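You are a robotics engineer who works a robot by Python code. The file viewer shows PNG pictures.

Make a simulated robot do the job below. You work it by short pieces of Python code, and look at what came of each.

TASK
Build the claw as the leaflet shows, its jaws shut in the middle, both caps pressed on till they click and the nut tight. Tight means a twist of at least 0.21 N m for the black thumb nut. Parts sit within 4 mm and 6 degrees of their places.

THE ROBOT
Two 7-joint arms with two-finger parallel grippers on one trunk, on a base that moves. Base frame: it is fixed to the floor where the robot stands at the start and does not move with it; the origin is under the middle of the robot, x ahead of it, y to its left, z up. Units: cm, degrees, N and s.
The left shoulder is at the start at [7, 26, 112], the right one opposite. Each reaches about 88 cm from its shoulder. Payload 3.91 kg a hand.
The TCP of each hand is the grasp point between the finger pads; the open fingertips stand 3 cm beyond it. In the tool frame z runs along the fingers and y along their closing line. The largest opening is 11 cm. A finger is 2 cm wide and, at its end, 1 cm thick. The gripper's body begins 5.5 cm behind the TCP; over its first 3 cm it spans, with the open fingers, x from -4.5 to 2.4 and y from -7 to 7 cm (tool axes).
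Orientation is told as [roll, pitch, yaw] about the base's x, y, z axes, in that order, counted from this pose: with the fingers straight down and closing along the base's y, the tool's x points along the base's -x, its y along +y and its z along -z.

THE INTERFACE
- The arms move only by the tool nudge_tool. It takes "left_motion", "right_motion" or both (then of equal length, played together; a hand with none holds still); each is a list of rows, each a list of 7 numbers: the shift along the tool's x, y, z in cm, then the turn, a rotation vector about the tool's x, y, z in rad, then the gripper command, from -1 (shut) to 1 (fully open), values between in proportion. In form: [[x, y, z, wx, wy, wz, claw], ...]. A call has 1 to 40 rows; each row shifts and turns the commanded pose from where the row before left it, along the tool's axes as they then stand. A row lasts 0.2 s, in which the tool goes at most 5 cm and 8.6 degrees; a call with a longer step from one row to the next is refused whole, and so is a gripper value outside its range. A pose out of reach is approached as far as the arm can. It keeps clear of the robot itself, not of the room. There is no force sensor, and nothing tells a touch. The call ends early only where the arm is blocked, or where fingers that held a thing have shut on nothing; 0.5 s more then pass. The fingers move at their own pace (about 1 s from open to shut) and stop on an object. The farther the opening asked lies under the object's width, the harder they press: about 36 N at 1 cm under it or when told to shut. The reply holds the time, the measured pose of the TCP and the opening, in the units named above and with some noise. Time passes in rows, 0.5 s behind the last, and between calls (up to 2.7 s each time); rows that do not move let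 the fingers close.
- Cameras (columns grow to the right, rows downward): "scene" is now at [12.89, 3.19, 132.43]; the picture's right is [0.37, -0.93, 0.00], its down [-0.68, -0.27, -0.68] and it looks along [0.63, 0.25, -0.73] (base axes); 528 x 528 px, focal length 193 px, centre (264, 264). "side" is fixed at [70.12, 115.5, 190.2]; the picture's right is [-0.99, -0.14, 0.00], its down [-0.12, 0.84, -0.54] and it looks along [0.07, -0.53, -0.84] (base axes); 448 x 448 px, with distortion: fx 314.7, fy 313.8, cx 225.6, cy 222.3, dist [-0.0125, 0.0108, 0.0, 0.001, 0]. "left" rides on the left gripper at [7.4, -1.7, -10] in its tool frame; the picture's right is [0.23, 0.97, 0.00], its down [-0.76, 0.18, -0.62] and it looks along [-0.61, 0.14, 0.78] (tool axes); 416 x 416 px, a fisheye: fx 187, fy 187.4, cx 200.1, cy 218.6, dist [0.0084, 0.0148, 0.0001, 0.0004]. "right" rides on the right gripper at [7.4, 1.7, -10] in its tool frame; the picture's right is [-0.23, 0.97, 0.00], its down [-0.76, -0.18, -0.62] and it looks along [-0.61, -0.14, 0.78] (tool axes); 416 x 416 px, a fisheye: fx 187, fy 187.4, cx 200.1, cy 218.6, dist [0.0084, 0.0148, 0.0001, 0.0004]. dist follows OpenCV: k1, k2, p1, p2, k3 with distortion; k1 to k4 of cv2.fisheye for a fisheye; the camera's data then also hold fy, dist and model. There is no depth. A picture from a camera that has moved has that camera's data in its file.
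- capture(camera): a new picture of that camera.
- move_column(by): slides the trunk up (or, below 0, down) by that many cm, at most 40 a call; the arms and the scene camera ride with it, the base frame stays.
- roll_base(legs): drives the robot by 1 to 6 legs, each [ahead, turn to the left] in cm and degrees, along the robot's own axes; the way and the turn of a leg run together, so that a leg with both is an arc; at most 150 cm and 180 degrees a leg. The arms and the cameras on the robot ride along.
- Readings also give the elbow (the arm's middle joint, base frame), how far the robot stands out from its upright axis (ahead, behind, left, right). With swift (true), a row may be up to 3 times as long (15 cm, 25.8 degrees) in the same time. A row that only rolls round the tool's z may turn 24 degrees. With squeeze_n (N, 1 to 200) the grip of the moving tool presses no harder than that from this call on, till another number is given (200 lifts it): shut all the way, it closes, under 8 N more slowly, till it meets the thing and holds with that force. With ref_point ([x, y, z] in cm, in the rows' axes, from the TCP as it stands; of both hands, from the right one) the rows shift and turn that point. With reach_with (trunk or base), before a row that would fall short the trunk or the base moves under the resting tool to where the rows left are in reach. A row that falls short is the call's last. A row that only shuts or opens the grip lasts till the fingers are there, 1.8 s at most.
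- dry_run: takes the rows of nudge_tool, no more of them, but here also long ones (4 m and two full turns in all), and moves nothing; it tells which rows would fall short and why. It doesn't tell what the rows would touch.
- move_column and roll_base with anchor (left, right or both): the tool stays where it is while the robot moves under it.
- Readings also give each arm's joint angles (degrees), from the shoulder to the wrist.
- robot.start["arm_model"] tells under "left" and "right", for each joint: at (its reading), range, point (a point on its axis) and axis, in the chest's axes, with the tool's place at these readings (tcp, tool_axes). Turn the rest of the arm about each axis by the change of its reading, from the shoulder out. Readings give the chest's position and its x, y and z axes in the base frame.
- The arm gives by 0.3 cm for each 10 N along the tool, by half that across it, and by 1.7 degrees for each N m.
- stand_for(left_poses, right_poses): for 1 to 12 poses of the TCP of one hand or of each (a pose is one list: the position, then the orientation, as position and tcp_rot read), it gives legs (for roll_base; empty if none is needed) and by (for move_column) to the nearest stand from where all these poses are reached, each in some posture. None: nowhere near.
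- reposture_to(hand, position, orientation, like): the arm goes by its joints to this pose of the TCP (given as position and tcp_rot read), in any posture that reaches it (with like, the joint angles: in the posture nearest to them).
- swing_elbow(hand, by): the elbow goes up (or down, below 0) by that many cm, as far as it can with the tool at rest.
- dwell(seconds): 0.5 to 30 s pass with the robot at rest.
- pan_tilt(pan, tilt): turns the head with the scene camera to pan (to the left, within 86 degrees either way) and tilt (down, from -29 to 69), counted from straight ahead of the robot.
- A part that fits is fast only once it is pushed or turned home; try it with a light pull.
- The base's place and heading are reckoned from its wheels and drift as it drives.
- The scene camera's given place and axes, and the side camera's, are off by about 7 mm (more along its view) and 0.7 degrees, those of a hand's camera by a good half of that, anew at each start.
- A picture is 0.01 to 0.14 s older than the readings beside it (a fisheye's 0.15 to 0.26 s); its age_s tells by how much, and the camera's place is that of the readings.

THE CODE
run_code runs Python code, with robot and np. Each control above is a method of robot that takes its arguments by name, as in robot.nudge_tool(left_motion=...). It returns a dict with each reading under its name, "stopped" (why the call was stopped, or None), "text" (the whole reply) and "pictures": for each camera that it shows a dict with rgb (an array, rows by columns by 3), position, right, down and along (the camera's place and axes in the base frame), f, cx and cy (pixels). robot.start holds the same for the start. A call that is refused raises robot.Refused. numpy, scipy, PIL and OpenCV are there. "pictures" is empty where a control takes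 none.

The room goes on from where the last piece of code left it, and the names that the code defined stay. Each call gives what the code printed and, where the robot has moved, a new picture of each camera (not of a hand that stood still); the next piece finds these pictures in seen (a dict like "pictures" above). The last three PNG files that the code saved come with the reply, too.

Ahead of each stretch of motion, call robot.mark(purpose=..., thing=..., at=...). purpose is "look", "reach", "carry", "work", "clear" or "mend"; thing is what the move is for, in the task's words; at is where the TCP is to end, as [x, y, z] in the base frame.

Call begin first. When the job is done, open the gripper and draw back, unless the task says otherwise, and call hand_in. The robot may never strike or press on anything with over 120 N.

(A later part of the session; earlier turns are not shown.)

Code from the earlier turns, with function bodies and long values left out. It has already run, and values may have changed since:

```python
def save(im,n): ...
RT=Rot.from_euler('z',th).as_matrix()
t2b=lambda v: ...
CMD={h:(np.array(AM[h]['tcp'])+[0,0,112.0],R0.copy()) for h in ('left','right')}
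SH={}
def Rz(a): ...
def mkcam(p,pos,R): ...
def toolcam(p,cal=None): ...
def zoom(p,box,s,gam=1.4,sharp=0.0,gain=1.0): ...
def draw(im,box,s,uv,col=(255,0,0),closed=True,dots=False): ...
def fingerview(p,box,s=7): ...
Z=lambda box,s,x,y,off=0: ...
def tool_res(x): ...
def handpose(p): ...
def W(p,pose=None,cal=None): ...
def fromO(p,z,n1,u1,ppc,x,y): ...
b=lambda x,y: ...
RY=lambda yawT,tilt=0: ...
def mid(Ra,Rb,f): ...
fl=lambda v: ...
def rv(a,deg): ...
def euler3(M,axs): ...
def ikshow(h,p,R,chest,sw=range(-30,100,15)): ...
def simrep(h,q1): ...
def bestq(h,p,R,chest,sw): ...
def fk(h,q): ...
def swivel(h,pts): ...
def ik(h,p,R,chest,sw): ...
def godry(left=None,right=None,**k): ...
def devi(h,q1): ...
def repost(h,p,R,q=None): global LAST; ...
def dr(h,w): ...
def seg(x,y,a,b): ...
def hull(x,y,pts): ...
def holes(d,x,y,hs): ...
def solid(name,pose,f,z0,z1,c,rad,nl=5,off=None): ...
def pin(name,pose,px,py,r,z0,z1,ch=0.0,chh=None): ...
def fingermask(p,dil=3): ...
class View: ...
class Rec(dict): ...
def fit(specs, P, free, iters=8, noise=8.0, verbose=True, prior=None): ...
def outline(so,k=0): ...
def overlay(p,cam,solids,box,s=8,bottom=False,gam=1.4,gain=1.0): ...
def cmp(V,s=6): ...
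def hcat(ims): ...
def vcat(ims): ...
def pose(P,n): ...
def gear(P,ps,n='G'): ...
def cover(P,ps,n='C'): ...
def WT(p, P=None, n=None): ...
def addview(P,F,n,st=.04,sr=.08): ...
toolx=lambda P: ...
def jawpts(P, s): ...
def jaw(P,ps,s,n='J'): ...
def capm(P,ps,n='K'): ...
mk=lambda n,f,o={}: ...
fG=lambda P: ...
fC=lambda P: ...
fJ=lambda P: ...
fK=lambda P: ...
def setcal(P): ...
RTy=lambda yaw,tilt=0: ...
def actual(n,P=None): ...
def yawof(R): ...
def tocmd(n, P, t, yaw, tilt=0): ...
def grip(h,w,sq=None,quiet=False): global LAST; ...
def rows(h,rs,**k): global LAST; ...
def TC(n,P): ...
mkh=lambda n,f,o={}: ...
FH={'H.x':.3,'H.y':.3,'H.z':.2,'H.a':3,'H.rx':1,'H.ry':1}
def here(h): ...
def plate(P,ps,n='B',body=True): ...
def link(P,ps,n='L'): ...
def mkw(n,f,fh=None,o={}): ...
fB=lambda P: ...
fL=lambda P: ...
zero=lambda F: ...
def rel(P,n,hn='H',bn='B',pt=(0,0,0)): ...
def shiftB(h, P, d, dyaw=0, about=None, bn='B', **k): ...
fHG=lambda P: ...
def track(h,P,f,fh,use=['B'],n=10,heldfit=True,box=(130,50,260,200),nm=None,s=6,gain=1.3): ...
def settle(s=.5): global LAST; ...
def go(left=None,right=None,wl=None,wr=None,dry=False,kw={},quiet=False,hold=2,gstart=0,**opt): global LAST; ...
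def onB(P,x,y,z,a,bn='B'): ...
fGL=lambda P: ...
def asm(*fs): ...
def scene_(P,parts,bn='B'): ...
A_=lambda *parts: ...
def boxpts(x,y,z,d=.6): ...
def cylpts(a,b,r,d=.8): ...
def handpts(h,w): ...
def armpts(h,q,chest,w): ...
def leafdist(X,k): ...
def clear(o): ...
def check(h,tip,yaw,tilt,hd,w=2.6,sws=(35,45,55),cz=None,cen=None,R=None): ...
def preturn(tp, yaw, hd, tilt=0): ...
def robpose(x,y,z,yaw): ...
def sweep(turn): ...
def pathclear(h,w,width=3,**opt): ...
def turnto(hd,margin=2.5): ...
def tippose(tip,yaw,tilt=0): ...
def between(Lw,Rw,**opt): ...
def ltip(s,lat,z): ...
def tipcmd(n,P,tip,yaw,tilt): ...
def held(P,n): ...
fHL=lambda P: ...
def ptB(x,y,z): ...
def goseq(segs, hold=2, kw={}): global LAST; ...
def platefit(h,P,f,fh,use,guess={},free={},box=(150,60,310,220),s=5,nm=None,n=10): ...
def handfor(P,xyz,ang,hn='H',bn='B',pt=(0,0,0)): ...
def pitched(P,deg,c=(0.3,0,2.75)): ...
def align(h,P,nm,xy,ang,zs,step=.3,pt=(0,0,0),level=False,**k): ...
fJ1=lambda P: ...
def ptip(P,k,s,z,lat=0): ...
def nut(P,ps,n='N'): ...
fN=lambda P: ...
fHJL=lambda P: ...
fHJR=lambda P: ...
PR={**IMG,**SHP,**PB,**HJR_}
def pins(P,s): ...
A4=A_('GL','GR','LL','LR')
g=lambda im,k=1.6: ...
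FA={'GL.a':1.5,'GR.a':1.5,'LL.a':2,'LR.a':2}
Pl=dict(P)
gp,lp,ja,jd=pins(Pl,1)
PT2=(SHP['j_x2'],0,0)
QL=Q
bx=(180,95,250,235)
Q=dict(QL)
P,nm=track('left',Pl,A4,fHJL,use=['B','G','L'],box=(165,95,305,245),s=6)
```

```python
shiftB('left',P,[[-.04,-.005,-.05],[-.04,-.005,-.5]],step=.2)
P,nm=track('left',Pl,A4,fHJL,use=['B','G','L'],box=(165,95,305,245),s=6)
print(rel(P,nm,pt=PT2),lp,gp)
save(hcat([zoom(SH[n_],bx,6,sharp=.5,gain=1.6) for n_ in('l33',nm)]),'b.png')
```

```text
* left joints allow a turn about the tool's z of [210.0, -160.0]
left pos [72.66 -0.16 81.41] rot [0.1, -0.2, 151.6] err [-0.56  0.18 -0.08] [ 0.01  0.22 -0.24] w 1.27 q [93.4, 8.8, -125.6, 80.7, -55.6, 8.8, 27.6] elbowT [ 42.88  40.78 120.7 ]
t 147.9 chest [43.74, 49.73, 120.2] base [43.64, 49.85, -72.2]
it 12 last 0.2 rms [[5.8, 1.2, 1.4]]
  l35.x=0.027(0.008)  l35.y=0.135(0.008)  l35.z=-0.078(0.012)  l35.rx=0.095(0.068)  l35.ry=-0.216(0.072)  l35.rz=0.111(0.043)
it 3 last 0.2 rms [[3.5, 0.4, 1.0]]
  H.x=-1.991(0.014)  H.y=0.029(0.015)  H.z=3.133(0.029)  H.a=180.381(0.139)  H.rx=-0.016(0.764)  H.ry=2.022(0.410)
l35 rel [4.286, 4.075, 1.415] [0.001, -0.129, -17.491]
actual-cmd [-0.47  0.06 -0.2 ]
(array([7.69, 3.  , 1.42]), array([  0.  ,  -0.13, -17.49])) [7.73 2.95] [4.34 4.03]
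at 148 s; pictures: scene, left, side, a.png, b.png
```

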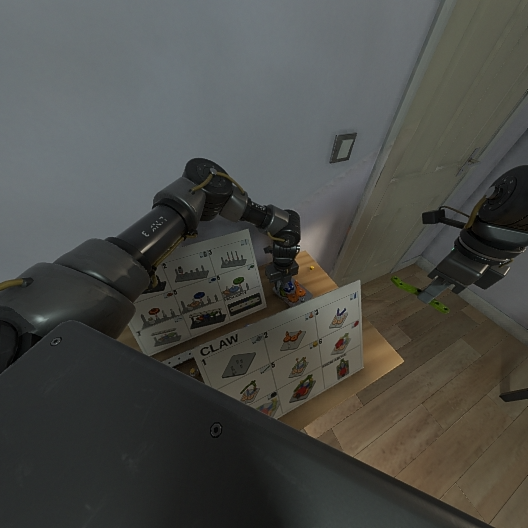

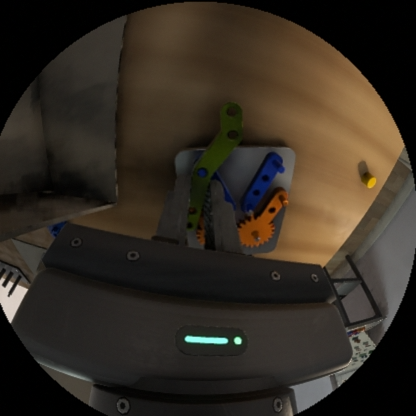

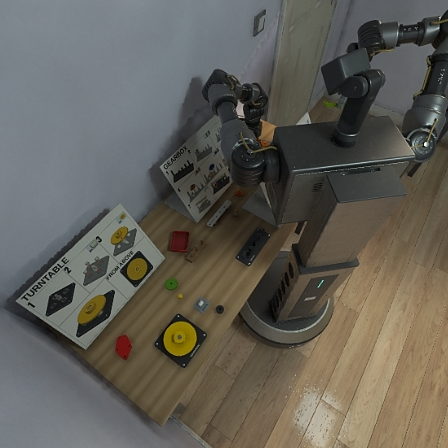

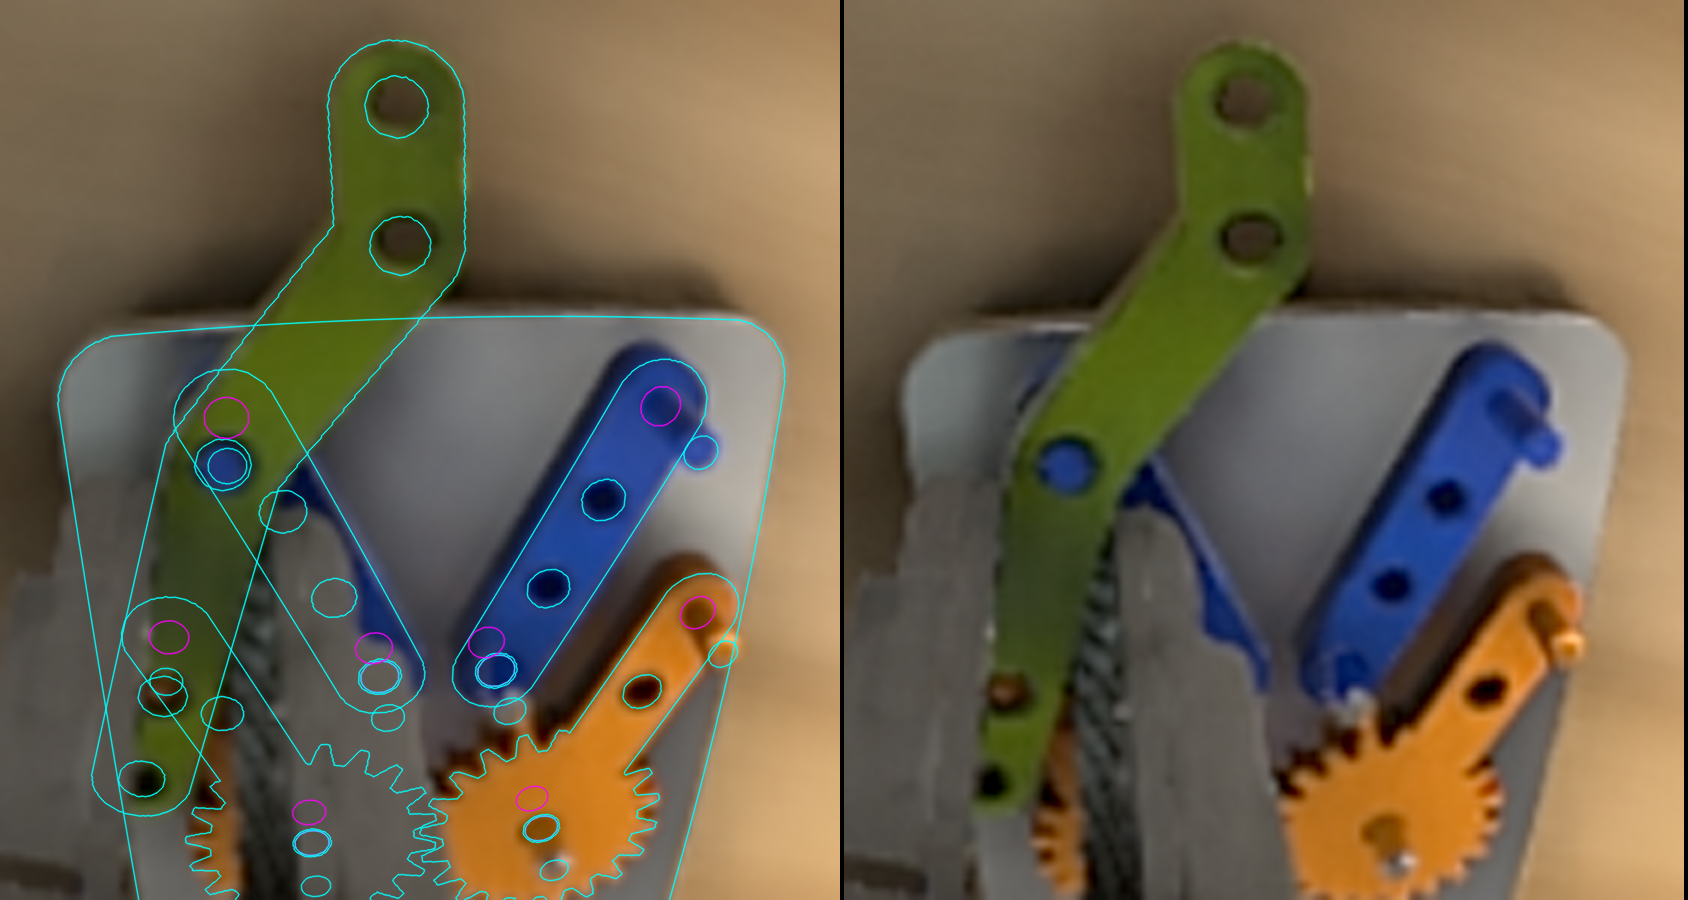

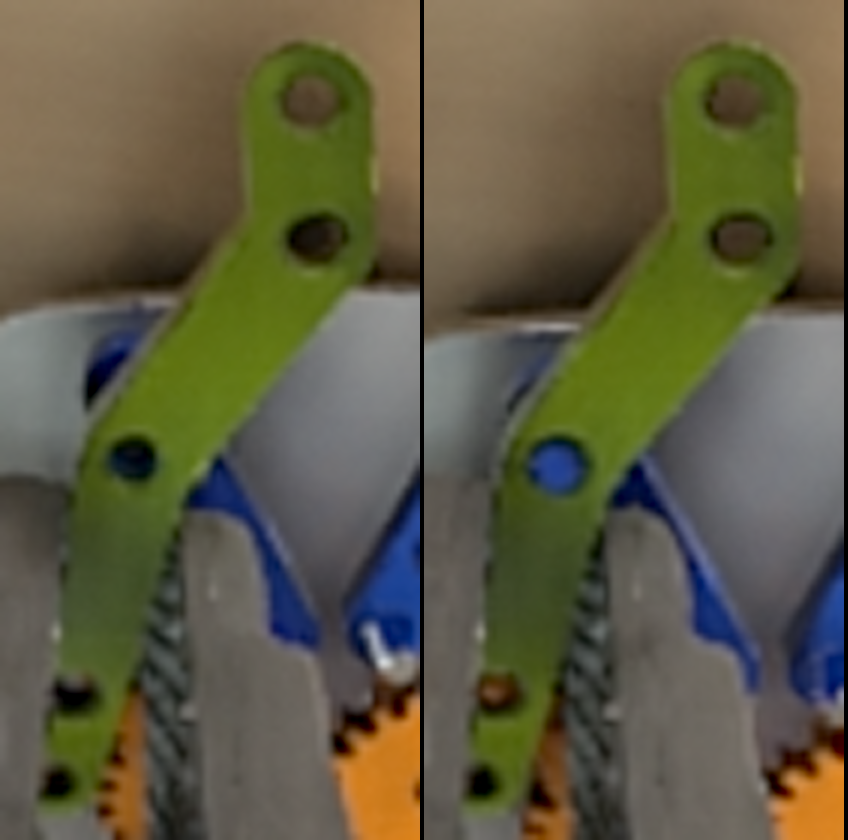

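```python
shiftB('left',P,[[.03,-.01,-.2],[.03,-.01,-.62]],step=.3)
P,nm=track('left',Pl,A4,fHJL,use=['B','G','L'],box=(165,95,305,245),s=6)
print(rel(P,nm,pt=PT2),lp,gp)
```

```text
* left joints allow a turn about the tool's z of [210.0, -160.0]
left pos [72.77 -0.16 80.87] rot [0.1, -0.1, 151.7] err [-0.48  0.2   0.  ] [-0.04  0.14 -0.14] w 1.27 q [92.7, 8.6, -125.7, 79.9, -55.3, 8.6, 27.2] elbowT [ 42.82  40.78 119.94]
t 149.2 chest [43.72, 49.76, 120.2] base [43.64, 49.85, -72.2]
it 6 last 0.3 rms [[4.5, 0.7, 1.0]]
  l36.x=-0.001(0.007)  l36.y=-0.001(0.007)  l36.z=-0.058(0.010)  l36.rx=0.165(0.066)  l36.ry=-0.268(0.069)  l36.rz=0.135(0.043)
it 6 last 0.2 rms [[4.0, 0.9, 1.4]]
  H.x=-1.979(0.015)  H.y=0.042(0.018)  H.z=3.099(0.034)  H.a=180.535(0.167)  H.rx=0.037(0.788)  H.ry=1.891(0.471)
l36 rel [4.333, 4.008, 0.929] [0.028, -0.231, -17.428]
actual-cmd [-0.44  0.01 -0.06]
(array([7.74, 2.94, 0.94]), array([  0.03,  -0.23, -17.43])) [7.73 2.95] [4.34 4.03]
at 149 s; pictures: scene, left, side, a.png
```

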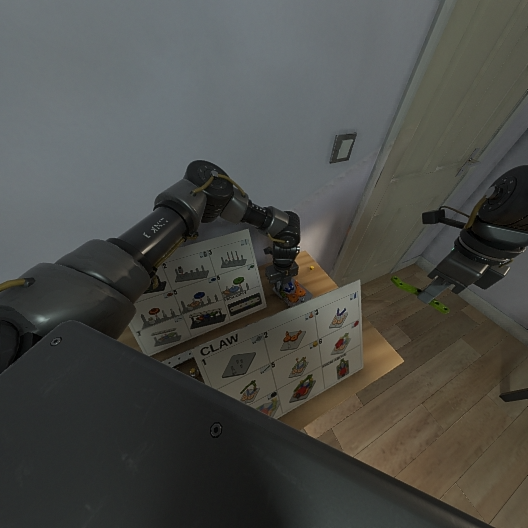

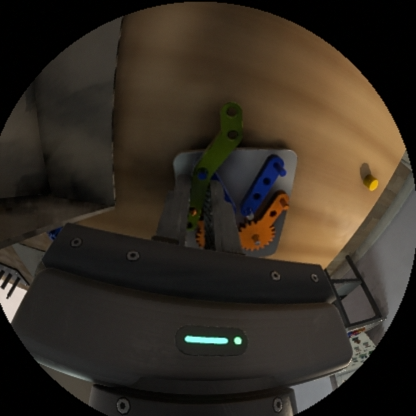

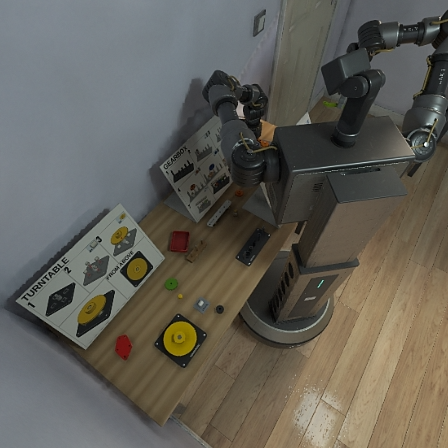

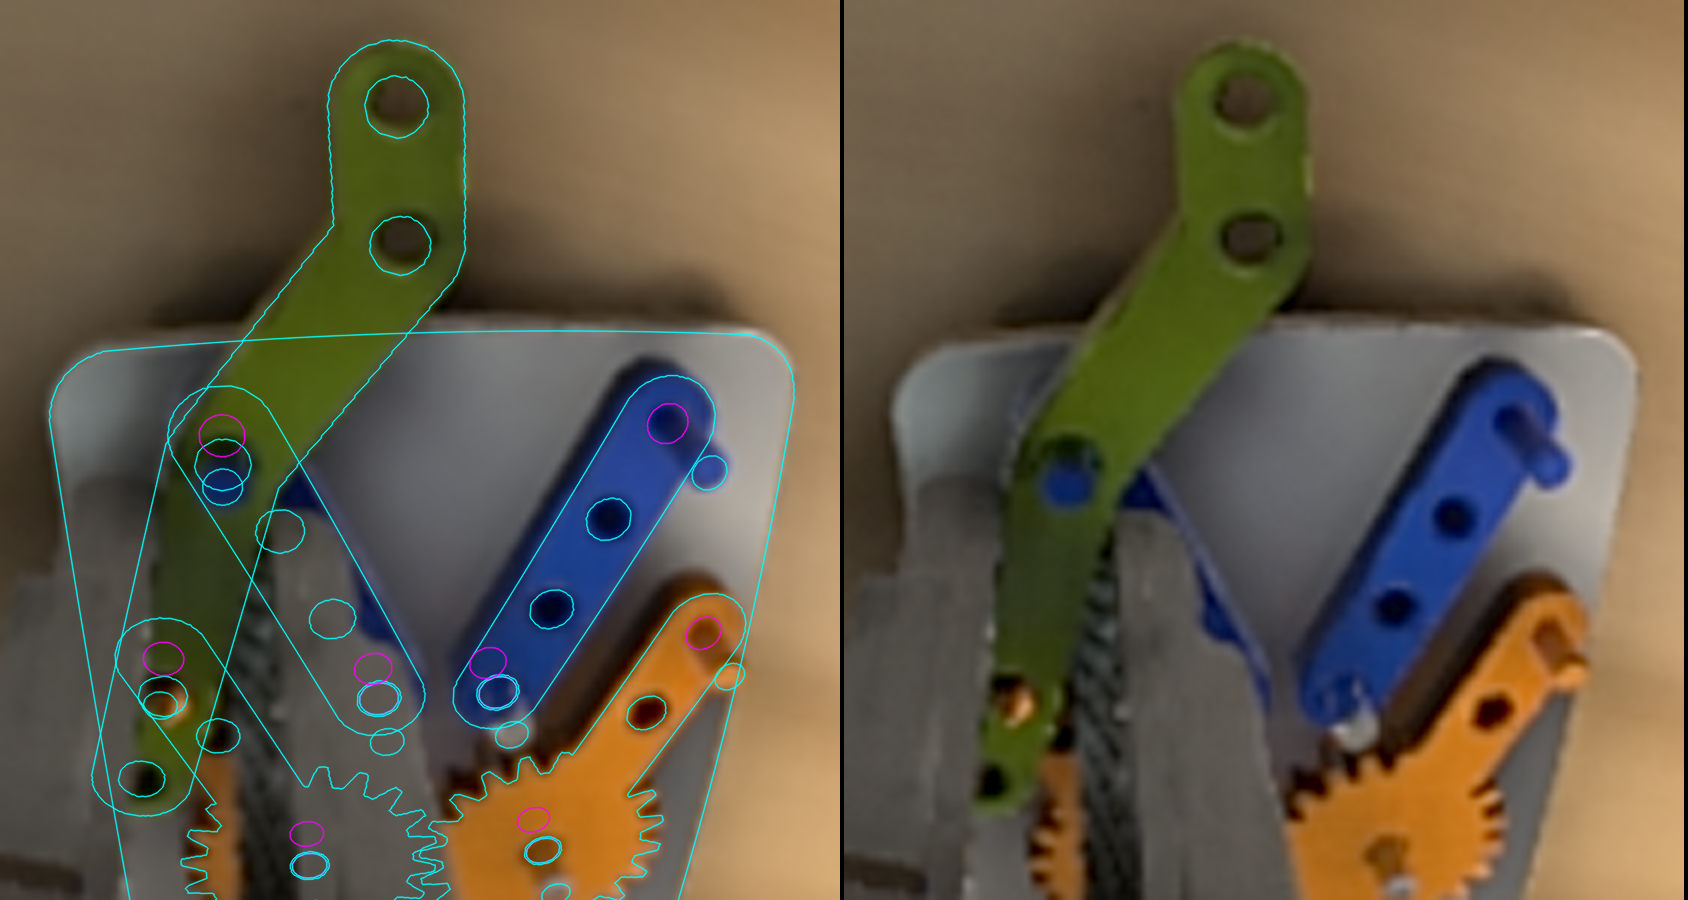

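```python
p0,R_=CMD['left']
robot.mark(purpose='clear',thing='left green jaw',at=fl(t2b([33,26,110])))
goseq([dict(left=[(p0+[0,0,-.08],R_)],n=1),dict(left=[(p0+[0,0,-.08],R_)],n=3,wl=2.1),dict(left=[(p0+[0,0,2.5],R_),(p0+RT@[0,-1.5,6],R_)],step=2.0,rnd=1)])
A5=A_('GL','GR','LL','LR','JL')
P,nm=platefit('left',{**Pl,'JL.x':4.33,'JL.y':4.02,'JL.z':0,'JL.a':-17.5},A5,None,['B','G','L','J'],free={**FA,'JL.x':.2,'JL.y':.2,'JL.z':.2,'JL.a':2},box=(140,80,300,230),s=5)
Pl=dict(P)
```

```text
* left joints allow a turn about the tool's z of [210.0, -150.0]
left pos [72.12 -1.54 86.74] rot [0.1, -0.2, 151.7] err [-0.46  0.16 -0.13] [ 0.01  0.22 -0.14] w 2.1 q [98.4, 8.3, -122.7, 81.1, -59.8, 12.9, 27.9] elbowT [ 42.66  40.77 123.89]
t 151.7 chest [43.74, 49.72, 120.2] base [43.64, 49.85, -72.2]
it 6 last 0.3 rms [[4.5, 0.8, 1.2]]
  B.x=34.003(0.016)  B.y=16.036(0.016)  B.a=16.289(0.132)  B.z=76.833(0.021)  GL.a=25.095(0.307)  GR.a=-25.470(0.152)  LL.a=25.420(0.237)  LR.a=-25.576(0.194)  JL.x=4.298(0.025)  JL.y=3.976(0.018)  JL.z=-0.159(0.106)  JL.a=-17.457(0.209)  l37.x=0.000(0.001)  l37.y=0.000(0.001)  l37.z=-0.000(0.001)  l37.rx=0.079(0.070)  l37.ry=-0.055(0.086)  l37.rz=0.015(0.096)
at 152 s; pictures: scene, left, side, a.png
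```

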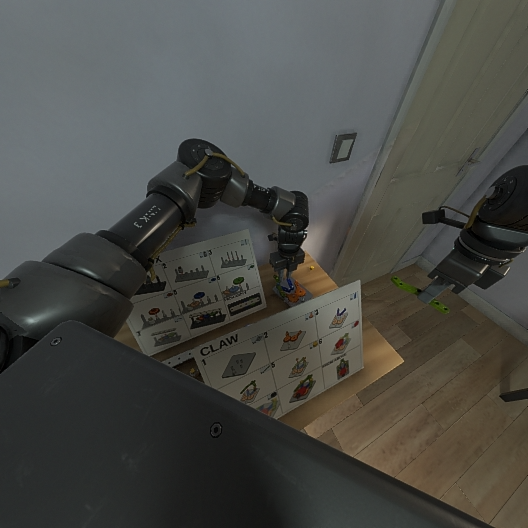

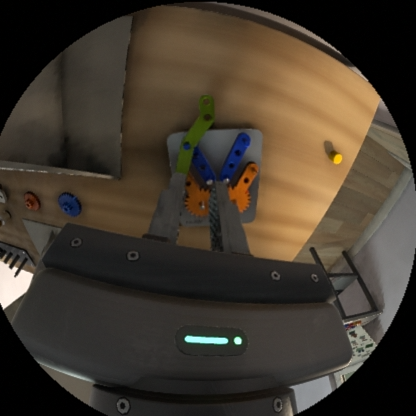

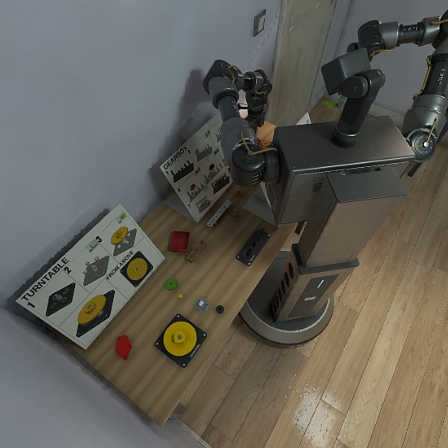

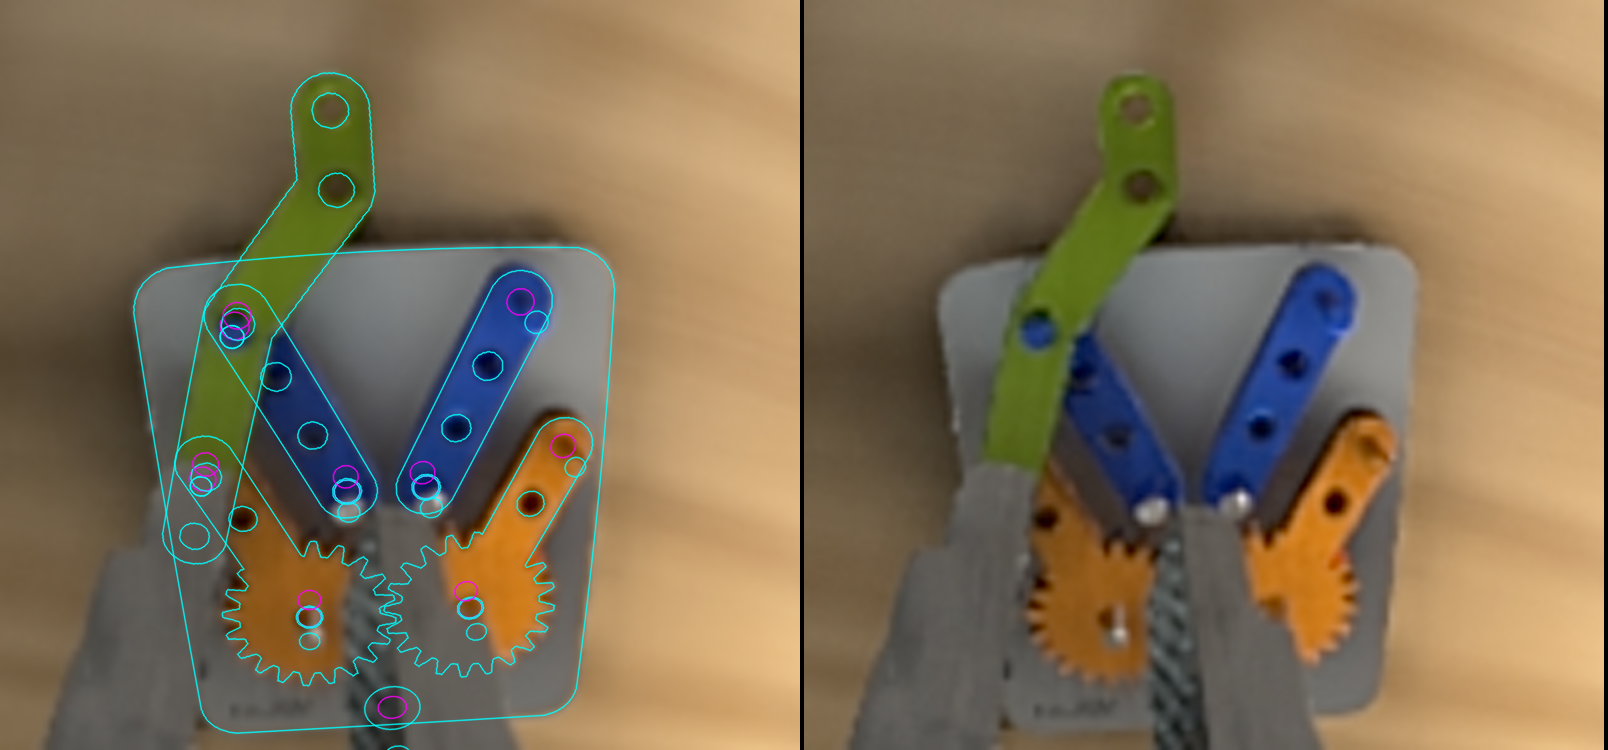

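```python
Lw=[(t2b([37.5,19,104]),RY(180,0)),(t2b([35,22,110]),RY(184,0)),(t2b([33,29,110]),RY(189,0))]
print(pathclear('left',Lw,2.1))
godry(Lw)
gp,lp,ja,jd=pins(Pl,-1);t_,y_=handfor({**PR},[*gp,.78],ja)
robot.mark(purpose='carry',thing='right green jaw',at=fl(t2b(t_)))
turnto(-22)
print(here('left'),here('right'))
AS={k:Pl[k] for k in Pl if k[:3] in('GL.','GR.','LL.','LR.','JL.')};AS['JL.z']=0
PR={**PR,**AS}
P,nm=platefit('right',PR,A5,fHJR,['B','G','L','J'],box=(130,60,260,190),s=6)
```

```text
fing:6.7g body:4.0g flange:7.9g cam:6.2g j6:7.8g j5:10.6g
  * left joints allow a turn about the tool's z of [230.0, -110.0]
left pos [ 70.63   9.9  109.94] rot [0.4, -0.2, 162.0] err [-0.38  0.32 -0.06] [-0.32  0.31 -0.3 ] w 2.1 q [126.6, 20.0, -108.8, 113.5, -70.7, 28.9, 57.2] elbowT [ 42.32  51.36 140.69]
t 154.3 chest [43.94, 49.66, 119.98] base [43.64, 49.85, -72.2]
left fing:9.6g body:11.9w flange:13.6w cam:9.3w j6:12.1w j5:14.5w fore:9.1w elb:5.3w up:9.3w
right fing:4.5c body:12.9c flange:17.9c cam:16.9c j6:22.8c j5:27.7c fore:29.2c elb:32.8c up:28.3c
left pos [ 84.58  24.03 109.93] rot [0.3, -0.2, -174.4] err [-0.26  0.2  -0.07] [-0.32  0.17 -0.33] w 2.1 q [126.4, 20.1, -108.8, 113.6, -70.7, 28.8, 57.2] elbowT [ 38.58  72.17 140.85]
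right pos [ 58.04   1.94 109.86] rot [0.1, 0.1, -171.6] err [-0.24 -0.02 -0.14] [-0.08 -0.11  0.18] w 1.3 q [129.1, 29.9, -112.5, 119.1, -72.0, 28.2, -60.0] elbowT [  6.64   0.32 140.69]
t 156.4 chest [43.97, 49.7, 119.98] base [43.86, 49.39, -48.8]
[[0.6592, -0.7519, -0.0002], [0.7519, 0.6592, -0.0007], [0.0006, 0.0003, 1.0]] -48.758555685472 T [ -9.18  52.69 119.98] -22.058555685471998
(array([ 38.95,  47.94, 110.  ]), np.float64(-147.372693840286)) (array([ 25.05,  16.47, 110.  ]), np.float64(-145.08386575748622))
it 7 last 0.2 rms [[4.7, 0.7, 1.0]]
  B.x=34.128(0.030)  B.y=16.507(0.027)  B.a=16.297(0.127)  B.z=76.806(0.051)  r26.x=0.000(0.001)  r26.y=0.000(0.001)  r26.z=0.000(0.001)  r26.rx=0.175(0.048)  r26.ry=-0.048(0.052)  r26.rz=0.030(0.091)
r26 rel [-10.794, 1.826, 29.827] [0.062, -0.175, 18.851]
at 156 s; pictures: scene, right, left, side, a.png
```

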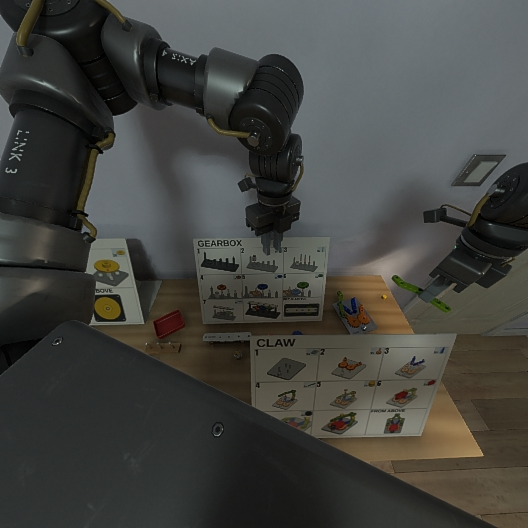

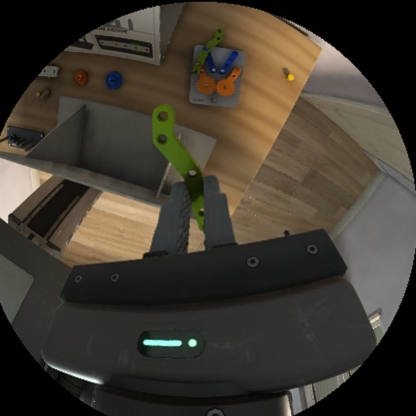

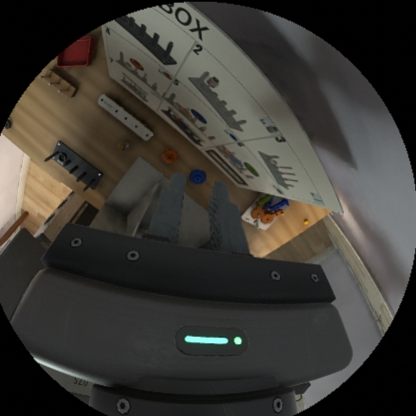

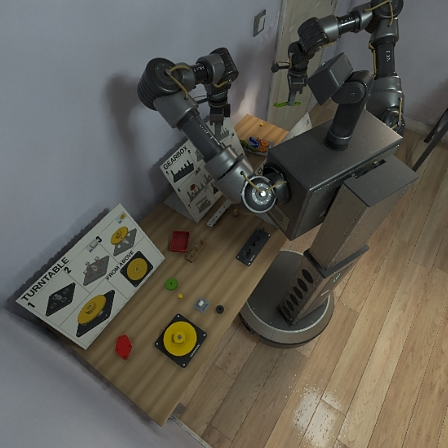

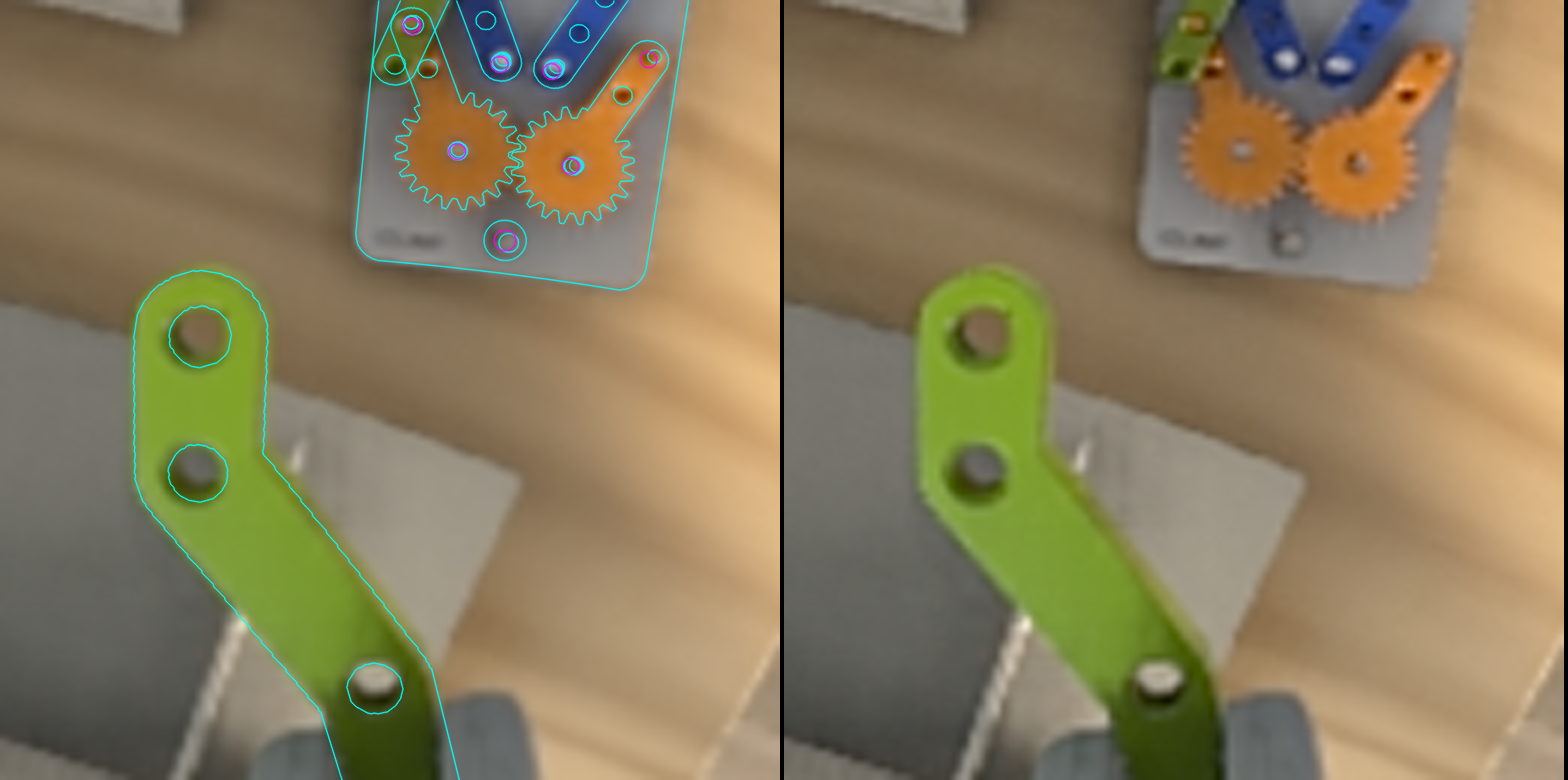

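```python
PR.update({'B.x':34.15,'B.y':16.42,'B.a':16.3})
gp,lp,ja,jd=pins(PR,-1);t_,y_=handfor(PR,[*gp,.78],ja);print(t_,y_)
Rw=[(t2b([36,13.5,106]),RY(y_,0)),(t2b(t_+[-.5,-.7,12]),RY(y_,0)),tocmd(nm,P,t_+[0,0,2.8],y_)]
pc=pathclear('right',Rw,1.3);print(pc);check('right',t_-[0,0,3],y_,0,-22,w=1.3)
assert min(float(x.split(':')[1][:-1]) for x in pc.split())>2
godry(right=Rw)
P,nm=platefit('right',PR,A5,fHJR,['B','G','L','J'],free={'GL.a':1,'LL.a':1,'LR.a':1,'JL.x':.1,'JL.y':.1,'JL.a':1},box=(100,90,240,240),s=6)
```

```text
[41.09 14.88 80.79] -145.92144039762093
fing:6.1c body:8.2g flange:11.0g cam:5.2w j6:10.0w j5:9.4w
   sw 35 mg 13 [  94    7 -134   70  -49   18  -79] fing:11.7g body:8.1g flange:10.9g cam:5.4w j6:10.0w j5:11.1w fore:11.1c elb:10.3c up:12.3c
   sw 45 mg 24 [  90   10 -122   67  -60   12  -86] fing:11.7g body:8.1g flange:10.9g cam:5.4w j6:10.0g j5:10.5w fore:9.6c elb:7.9c up:10.0c
   sw 55 mg 15 [  85   12 -109   64  -69    4  -93] fing:11.7g body:8.1g flange:10.9g cam:5.4w j6:10.0g j5:10.0w fore:7.8c elb:5.7c up:7.7c
  * right joints allow a turn about the tool's z of [270.0, -100.0]
right pos [71.77 -6.82 83.58] rot [-0.1, 0.2, -172.4] err [-0.31 -0.13 -0.18] [ 0.12 -0.19  0.38] w 1.3 q [95.9, 9.3, -128.7, 71.3, -55.2, 16.9, -81.0] elbowT [ 20.9    8.12 121.64]
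t 158.8 chest [43.9, 49.65, 119.99] base [43.86, 49.39, -48.8]
it 10 last 0.3 rms [[5.1, 0.9, 1.4]]
  B.x=34.093(0.015)  B.y=16.235(0.016)  B.a=16.448(0.138)  B.z=76.835(0.020)  GL.a=23.950(0.198)  LL.a=24.932(0.236)  LR.a=-25.587(0.199)  JL.x=4.297(0.013)  JL.y=4.019(0.011)  JL.a=-17.834(0.145)  r27.x=0.000(0.001)  r27.y=0.000(0.001)  r27.z=0.000(0.001)  r27.rx=0.033(0.079)  r27.ry=-0.031(0.085)  r27.rz=0.026(0.096)
r27 rel [4.437, -4.09, 3.603] [0.162, -0.149, 17.949]
at 159 s; pictures: scene, right, side, a.png
```

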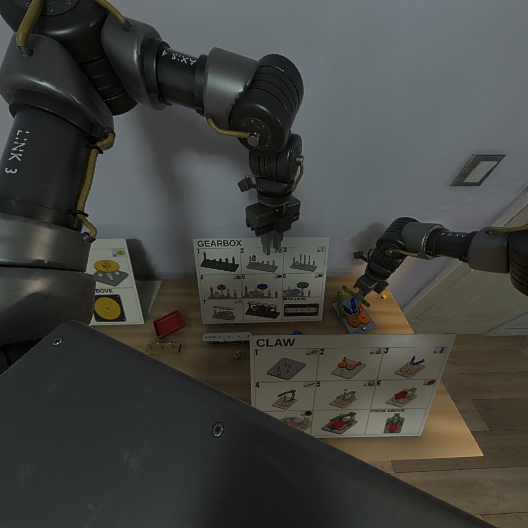

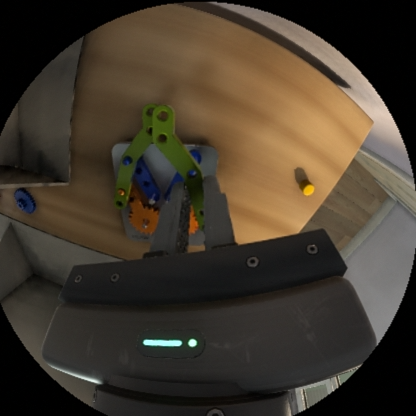

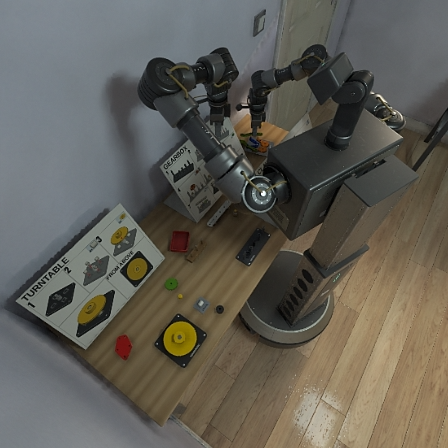

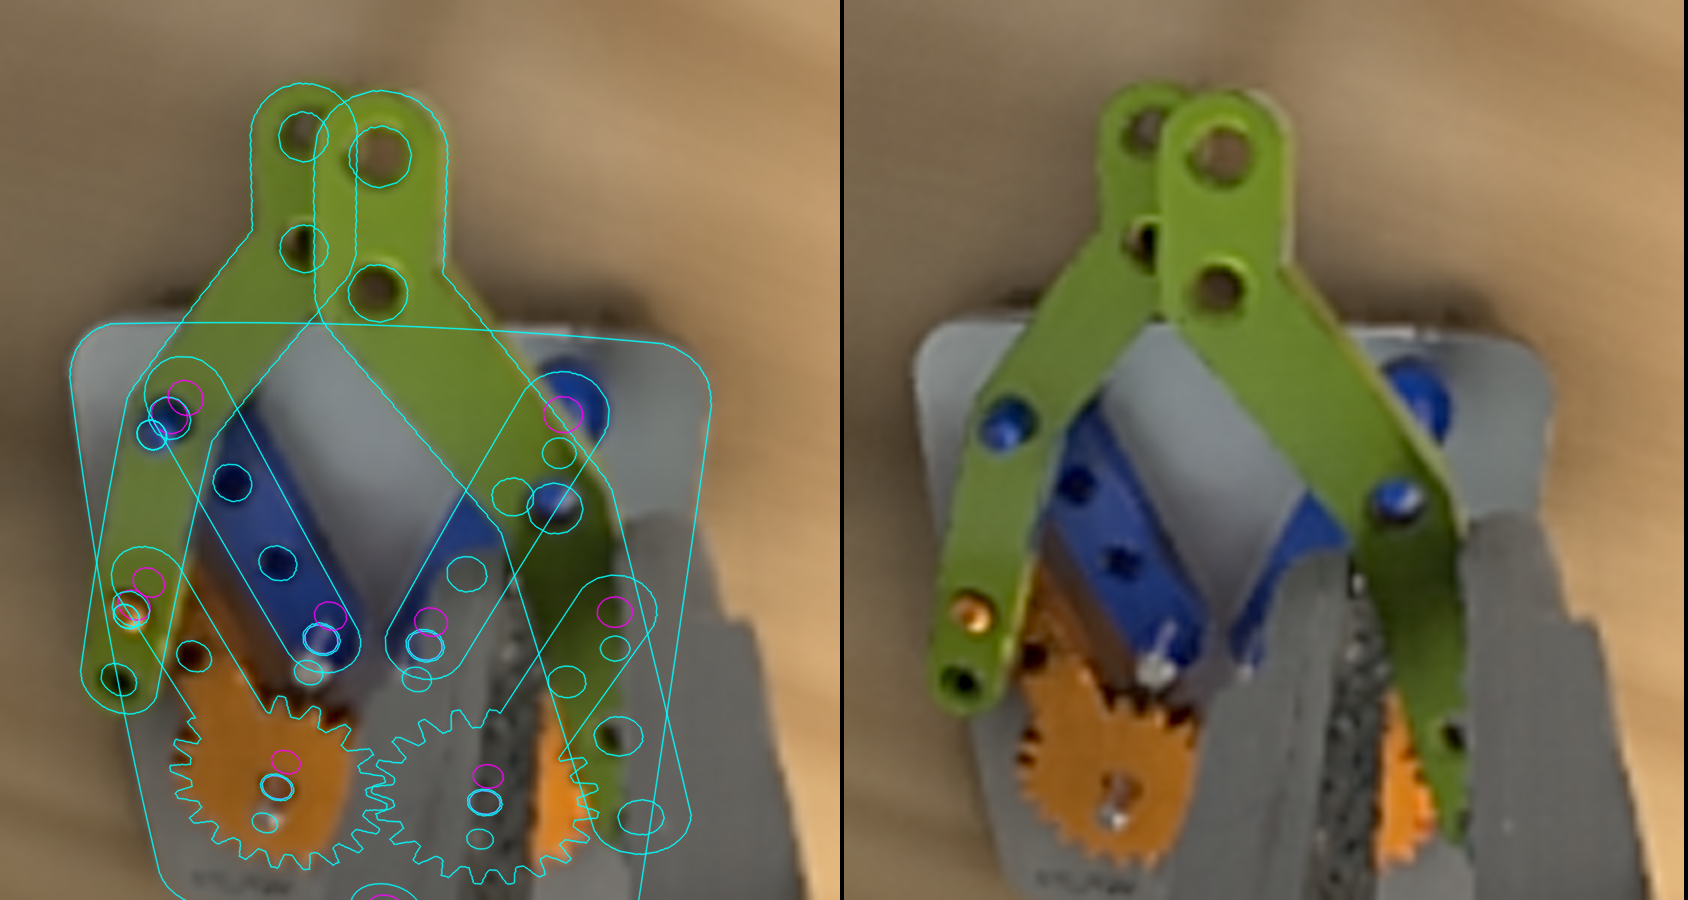

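```python
P.update({'GR.a':-25.8,'LR.a':-25.7});Pr=dict(P)
gp,lp,ja,jd=pins(Pr,-1);print(gp,lp,ja,jd)
align('right',Pr,nm,lp,ja,[3.0,2.55],pt=PT2,step=.4)
P,nm=track('right',Pr,A5,fHJR,use=['B','G','L','J'],box=(100,90,240,240),s=6)
print(rel(P,nm,pt=PT2),lp,gp)
Q=dict(P)
for n_ in('r26','r27'):
    if n_+'.x' not in Q: addview(Q,{},n_,.1,.1)
Q,_=fit([mkh(n_,fHJR) for n_ in('r26','r27',nm)],Q,{'H.x':.3,'H.y':.3,'H.z':.05,'H.a':3},iters=15)
print(rel(Q,nm),rel(Q,nm,pt=PT2)[0])
```

```text
[ 4.31 -4.09] [ 7.71 -2.98] 18.052883576173052 3.5810757249230436
shift [[-0.121, 0.006, -0.612], [-0.121, 0.006, -1.062]] turn [0.  0.  0.1]
  * right joints allow a turn about the tool's z of [270.0, -100.0]
right pos [71.71 -6.86 82.42] rot [-0.1, 0.1, -172.4] err [-0.25 -0.19 -0.28] [ 0.11 -0.09  0.27] w 1.3 q [94.7, 9.1, -129.0, 70.6, -54.6, 16.3, -81.3] elbowT [ 20.8    8.12 121.1 ]
t 160.1 chest [43.93, 49.65, 119.99] base [43.86, 49.39, -48.8]
it 5 last 0.3 rms [[5.6, 0.7, 1.4]]
  r28.x=-0.018(0.009)  r28.y=-0.072(0.009)  r28.z=0.020(0.016)  r28.rx=0.013(0.080)  r28.ry=-0.003(0.084)  r28.rz=0.057(0.047)
it 4 last 0.2 rms [[4.6, 0.7, 1.3]]
  H.x=-2.050(0.008)  H.y=0.018(0.014)  H.z=3.212(0.051)  H.a=180.566(0.132)  H.rx=-0.117(0.630)  H.ry=1.694(0.523)
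r28 rel [4.307, -4.114, 2.525] [0.115, -0.093, 17.945]
actual-cmd [-0.12 -0.25 -0.14]
(array([ 7.71, -3.01,  2.53]), array([ 0.11, -0.09, 17.94])) [ 7.71 -2.98] [ 4.31 -4.09]
it 8 last 0.2 rms [[6.5, 0.6, 1.3], [6.4, 1.3, 2.1], [6.0, 1.0, 1.9]]
  H.x=-2.019(0.004)  H.y=0.001(0.006)  H.z=3.287(0.017)  H.a=180.211(0.046)
(array([ 4.29, -4.09,  2.43]), array([ 0.11, -0.09, 18.08])) [ 7.69 -2.98  2.44]
at 160 s; pictures: scene, right, side, a.png
```

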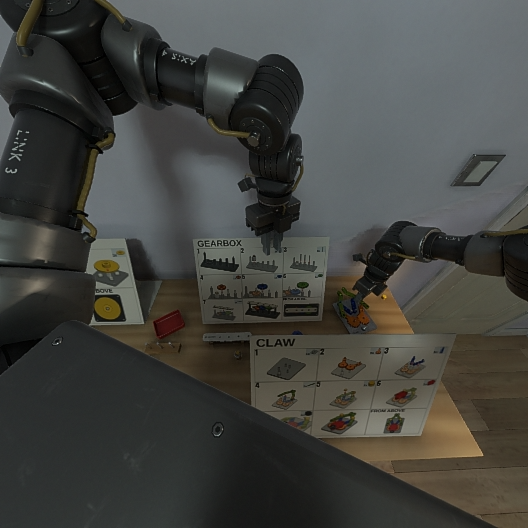

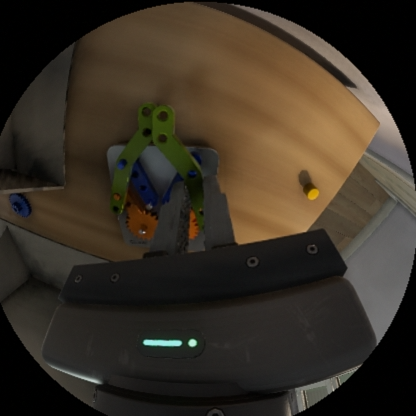

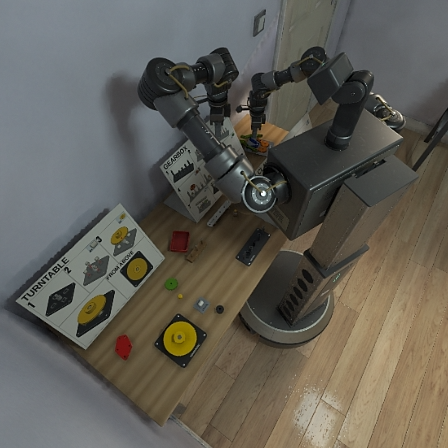

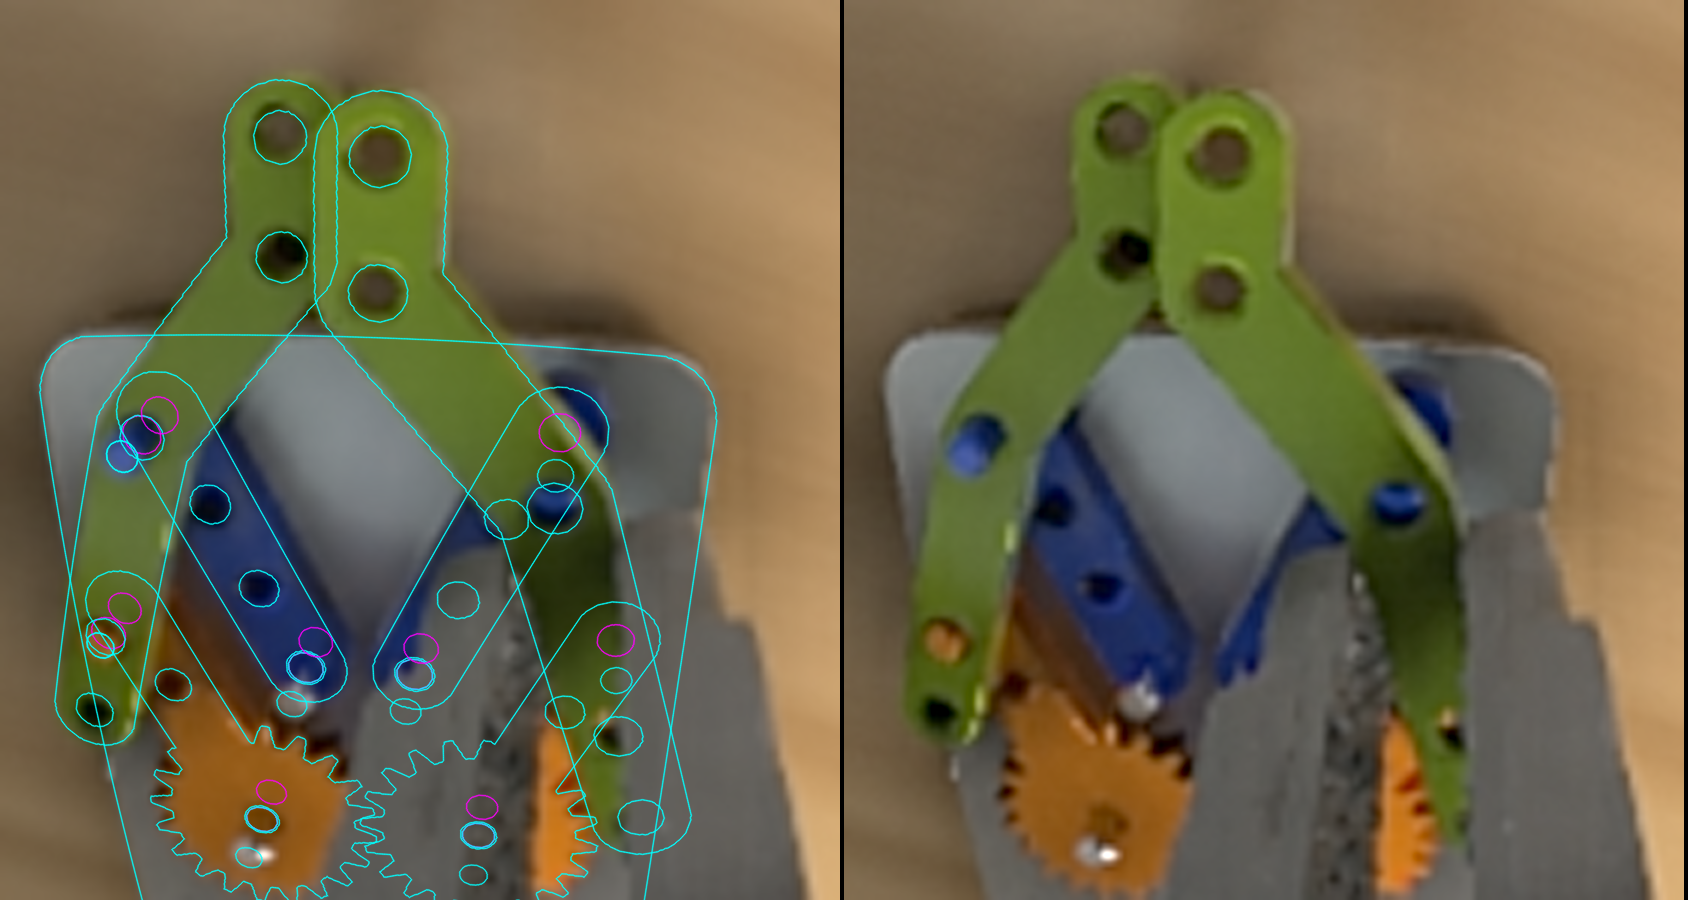

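```python
shiftB('right',P,[[.0,.005,-.1],[.0,.005,-.5]],step=.2)
P,nm=track('right',Pr,A5,fHJR,use=['B','G','L','J'],box=(100,90,240,240),s=6)
print(rel(P,nm,pt=PT2),lp,gp)
bxr=(140,95,215,235)
save(hcat([zoom(SH[n_],bxr,6,sharp=.5,gain=1.6) for n_ in('r28',nm)]),'b.png')
```

```text
* right joints allow a turn about the tool's z of [270.0, -100.0]
right pos [71.81 -6.81 82.01] rot [-0.1, 0.2, -172.4] err [-0.16 -0.15 -0.19] [ 0.13 -0.19  0.27] w 1.3 q [92.9, 9.7, -125.9, 69.3, -57.1, 14.5, -83.4] elbowT [ 20.69   7.89 119.9 ]
t 161.4 chest [43.93, 49.63, 120.0] base [43.86, 49.39, -48.8]
it 8 last 0.3 rms [[5.6, 0.9, 1.3]]
  r29.x=-0.044(0.008)  r29.y=-0.034(0.008)  r29.z=0.045(0.015)  r29.rx=0.048(0.073)  r29.ry=-0.060(0.082)  r29.rz=0.265(0.045)
it 8 last 0.3 rms [[5.1, 0.9, 1.4]]
  H.x=-2.045(0.008)  H.y=-0.005(0.013)  H.z=3.282(0.045)  H.a=180.304(0.131)  H.rx=-0.564(0.592)  H.ry=0.971(0.502)
r29 rel [4.353, -4.064, 2.067] [0.148, -0.169, 18.176]
actual-cmd [-0.1  -0.19 -0.1 ]
(array([ 7.75, -2.95,  2.08]), array([ 0.15, -0.17, 18.18])) [ 7.71 -2.98] [ 4.31 -4.09]
at 161 s; pictures: scene, right, side, a.png, b.png
```

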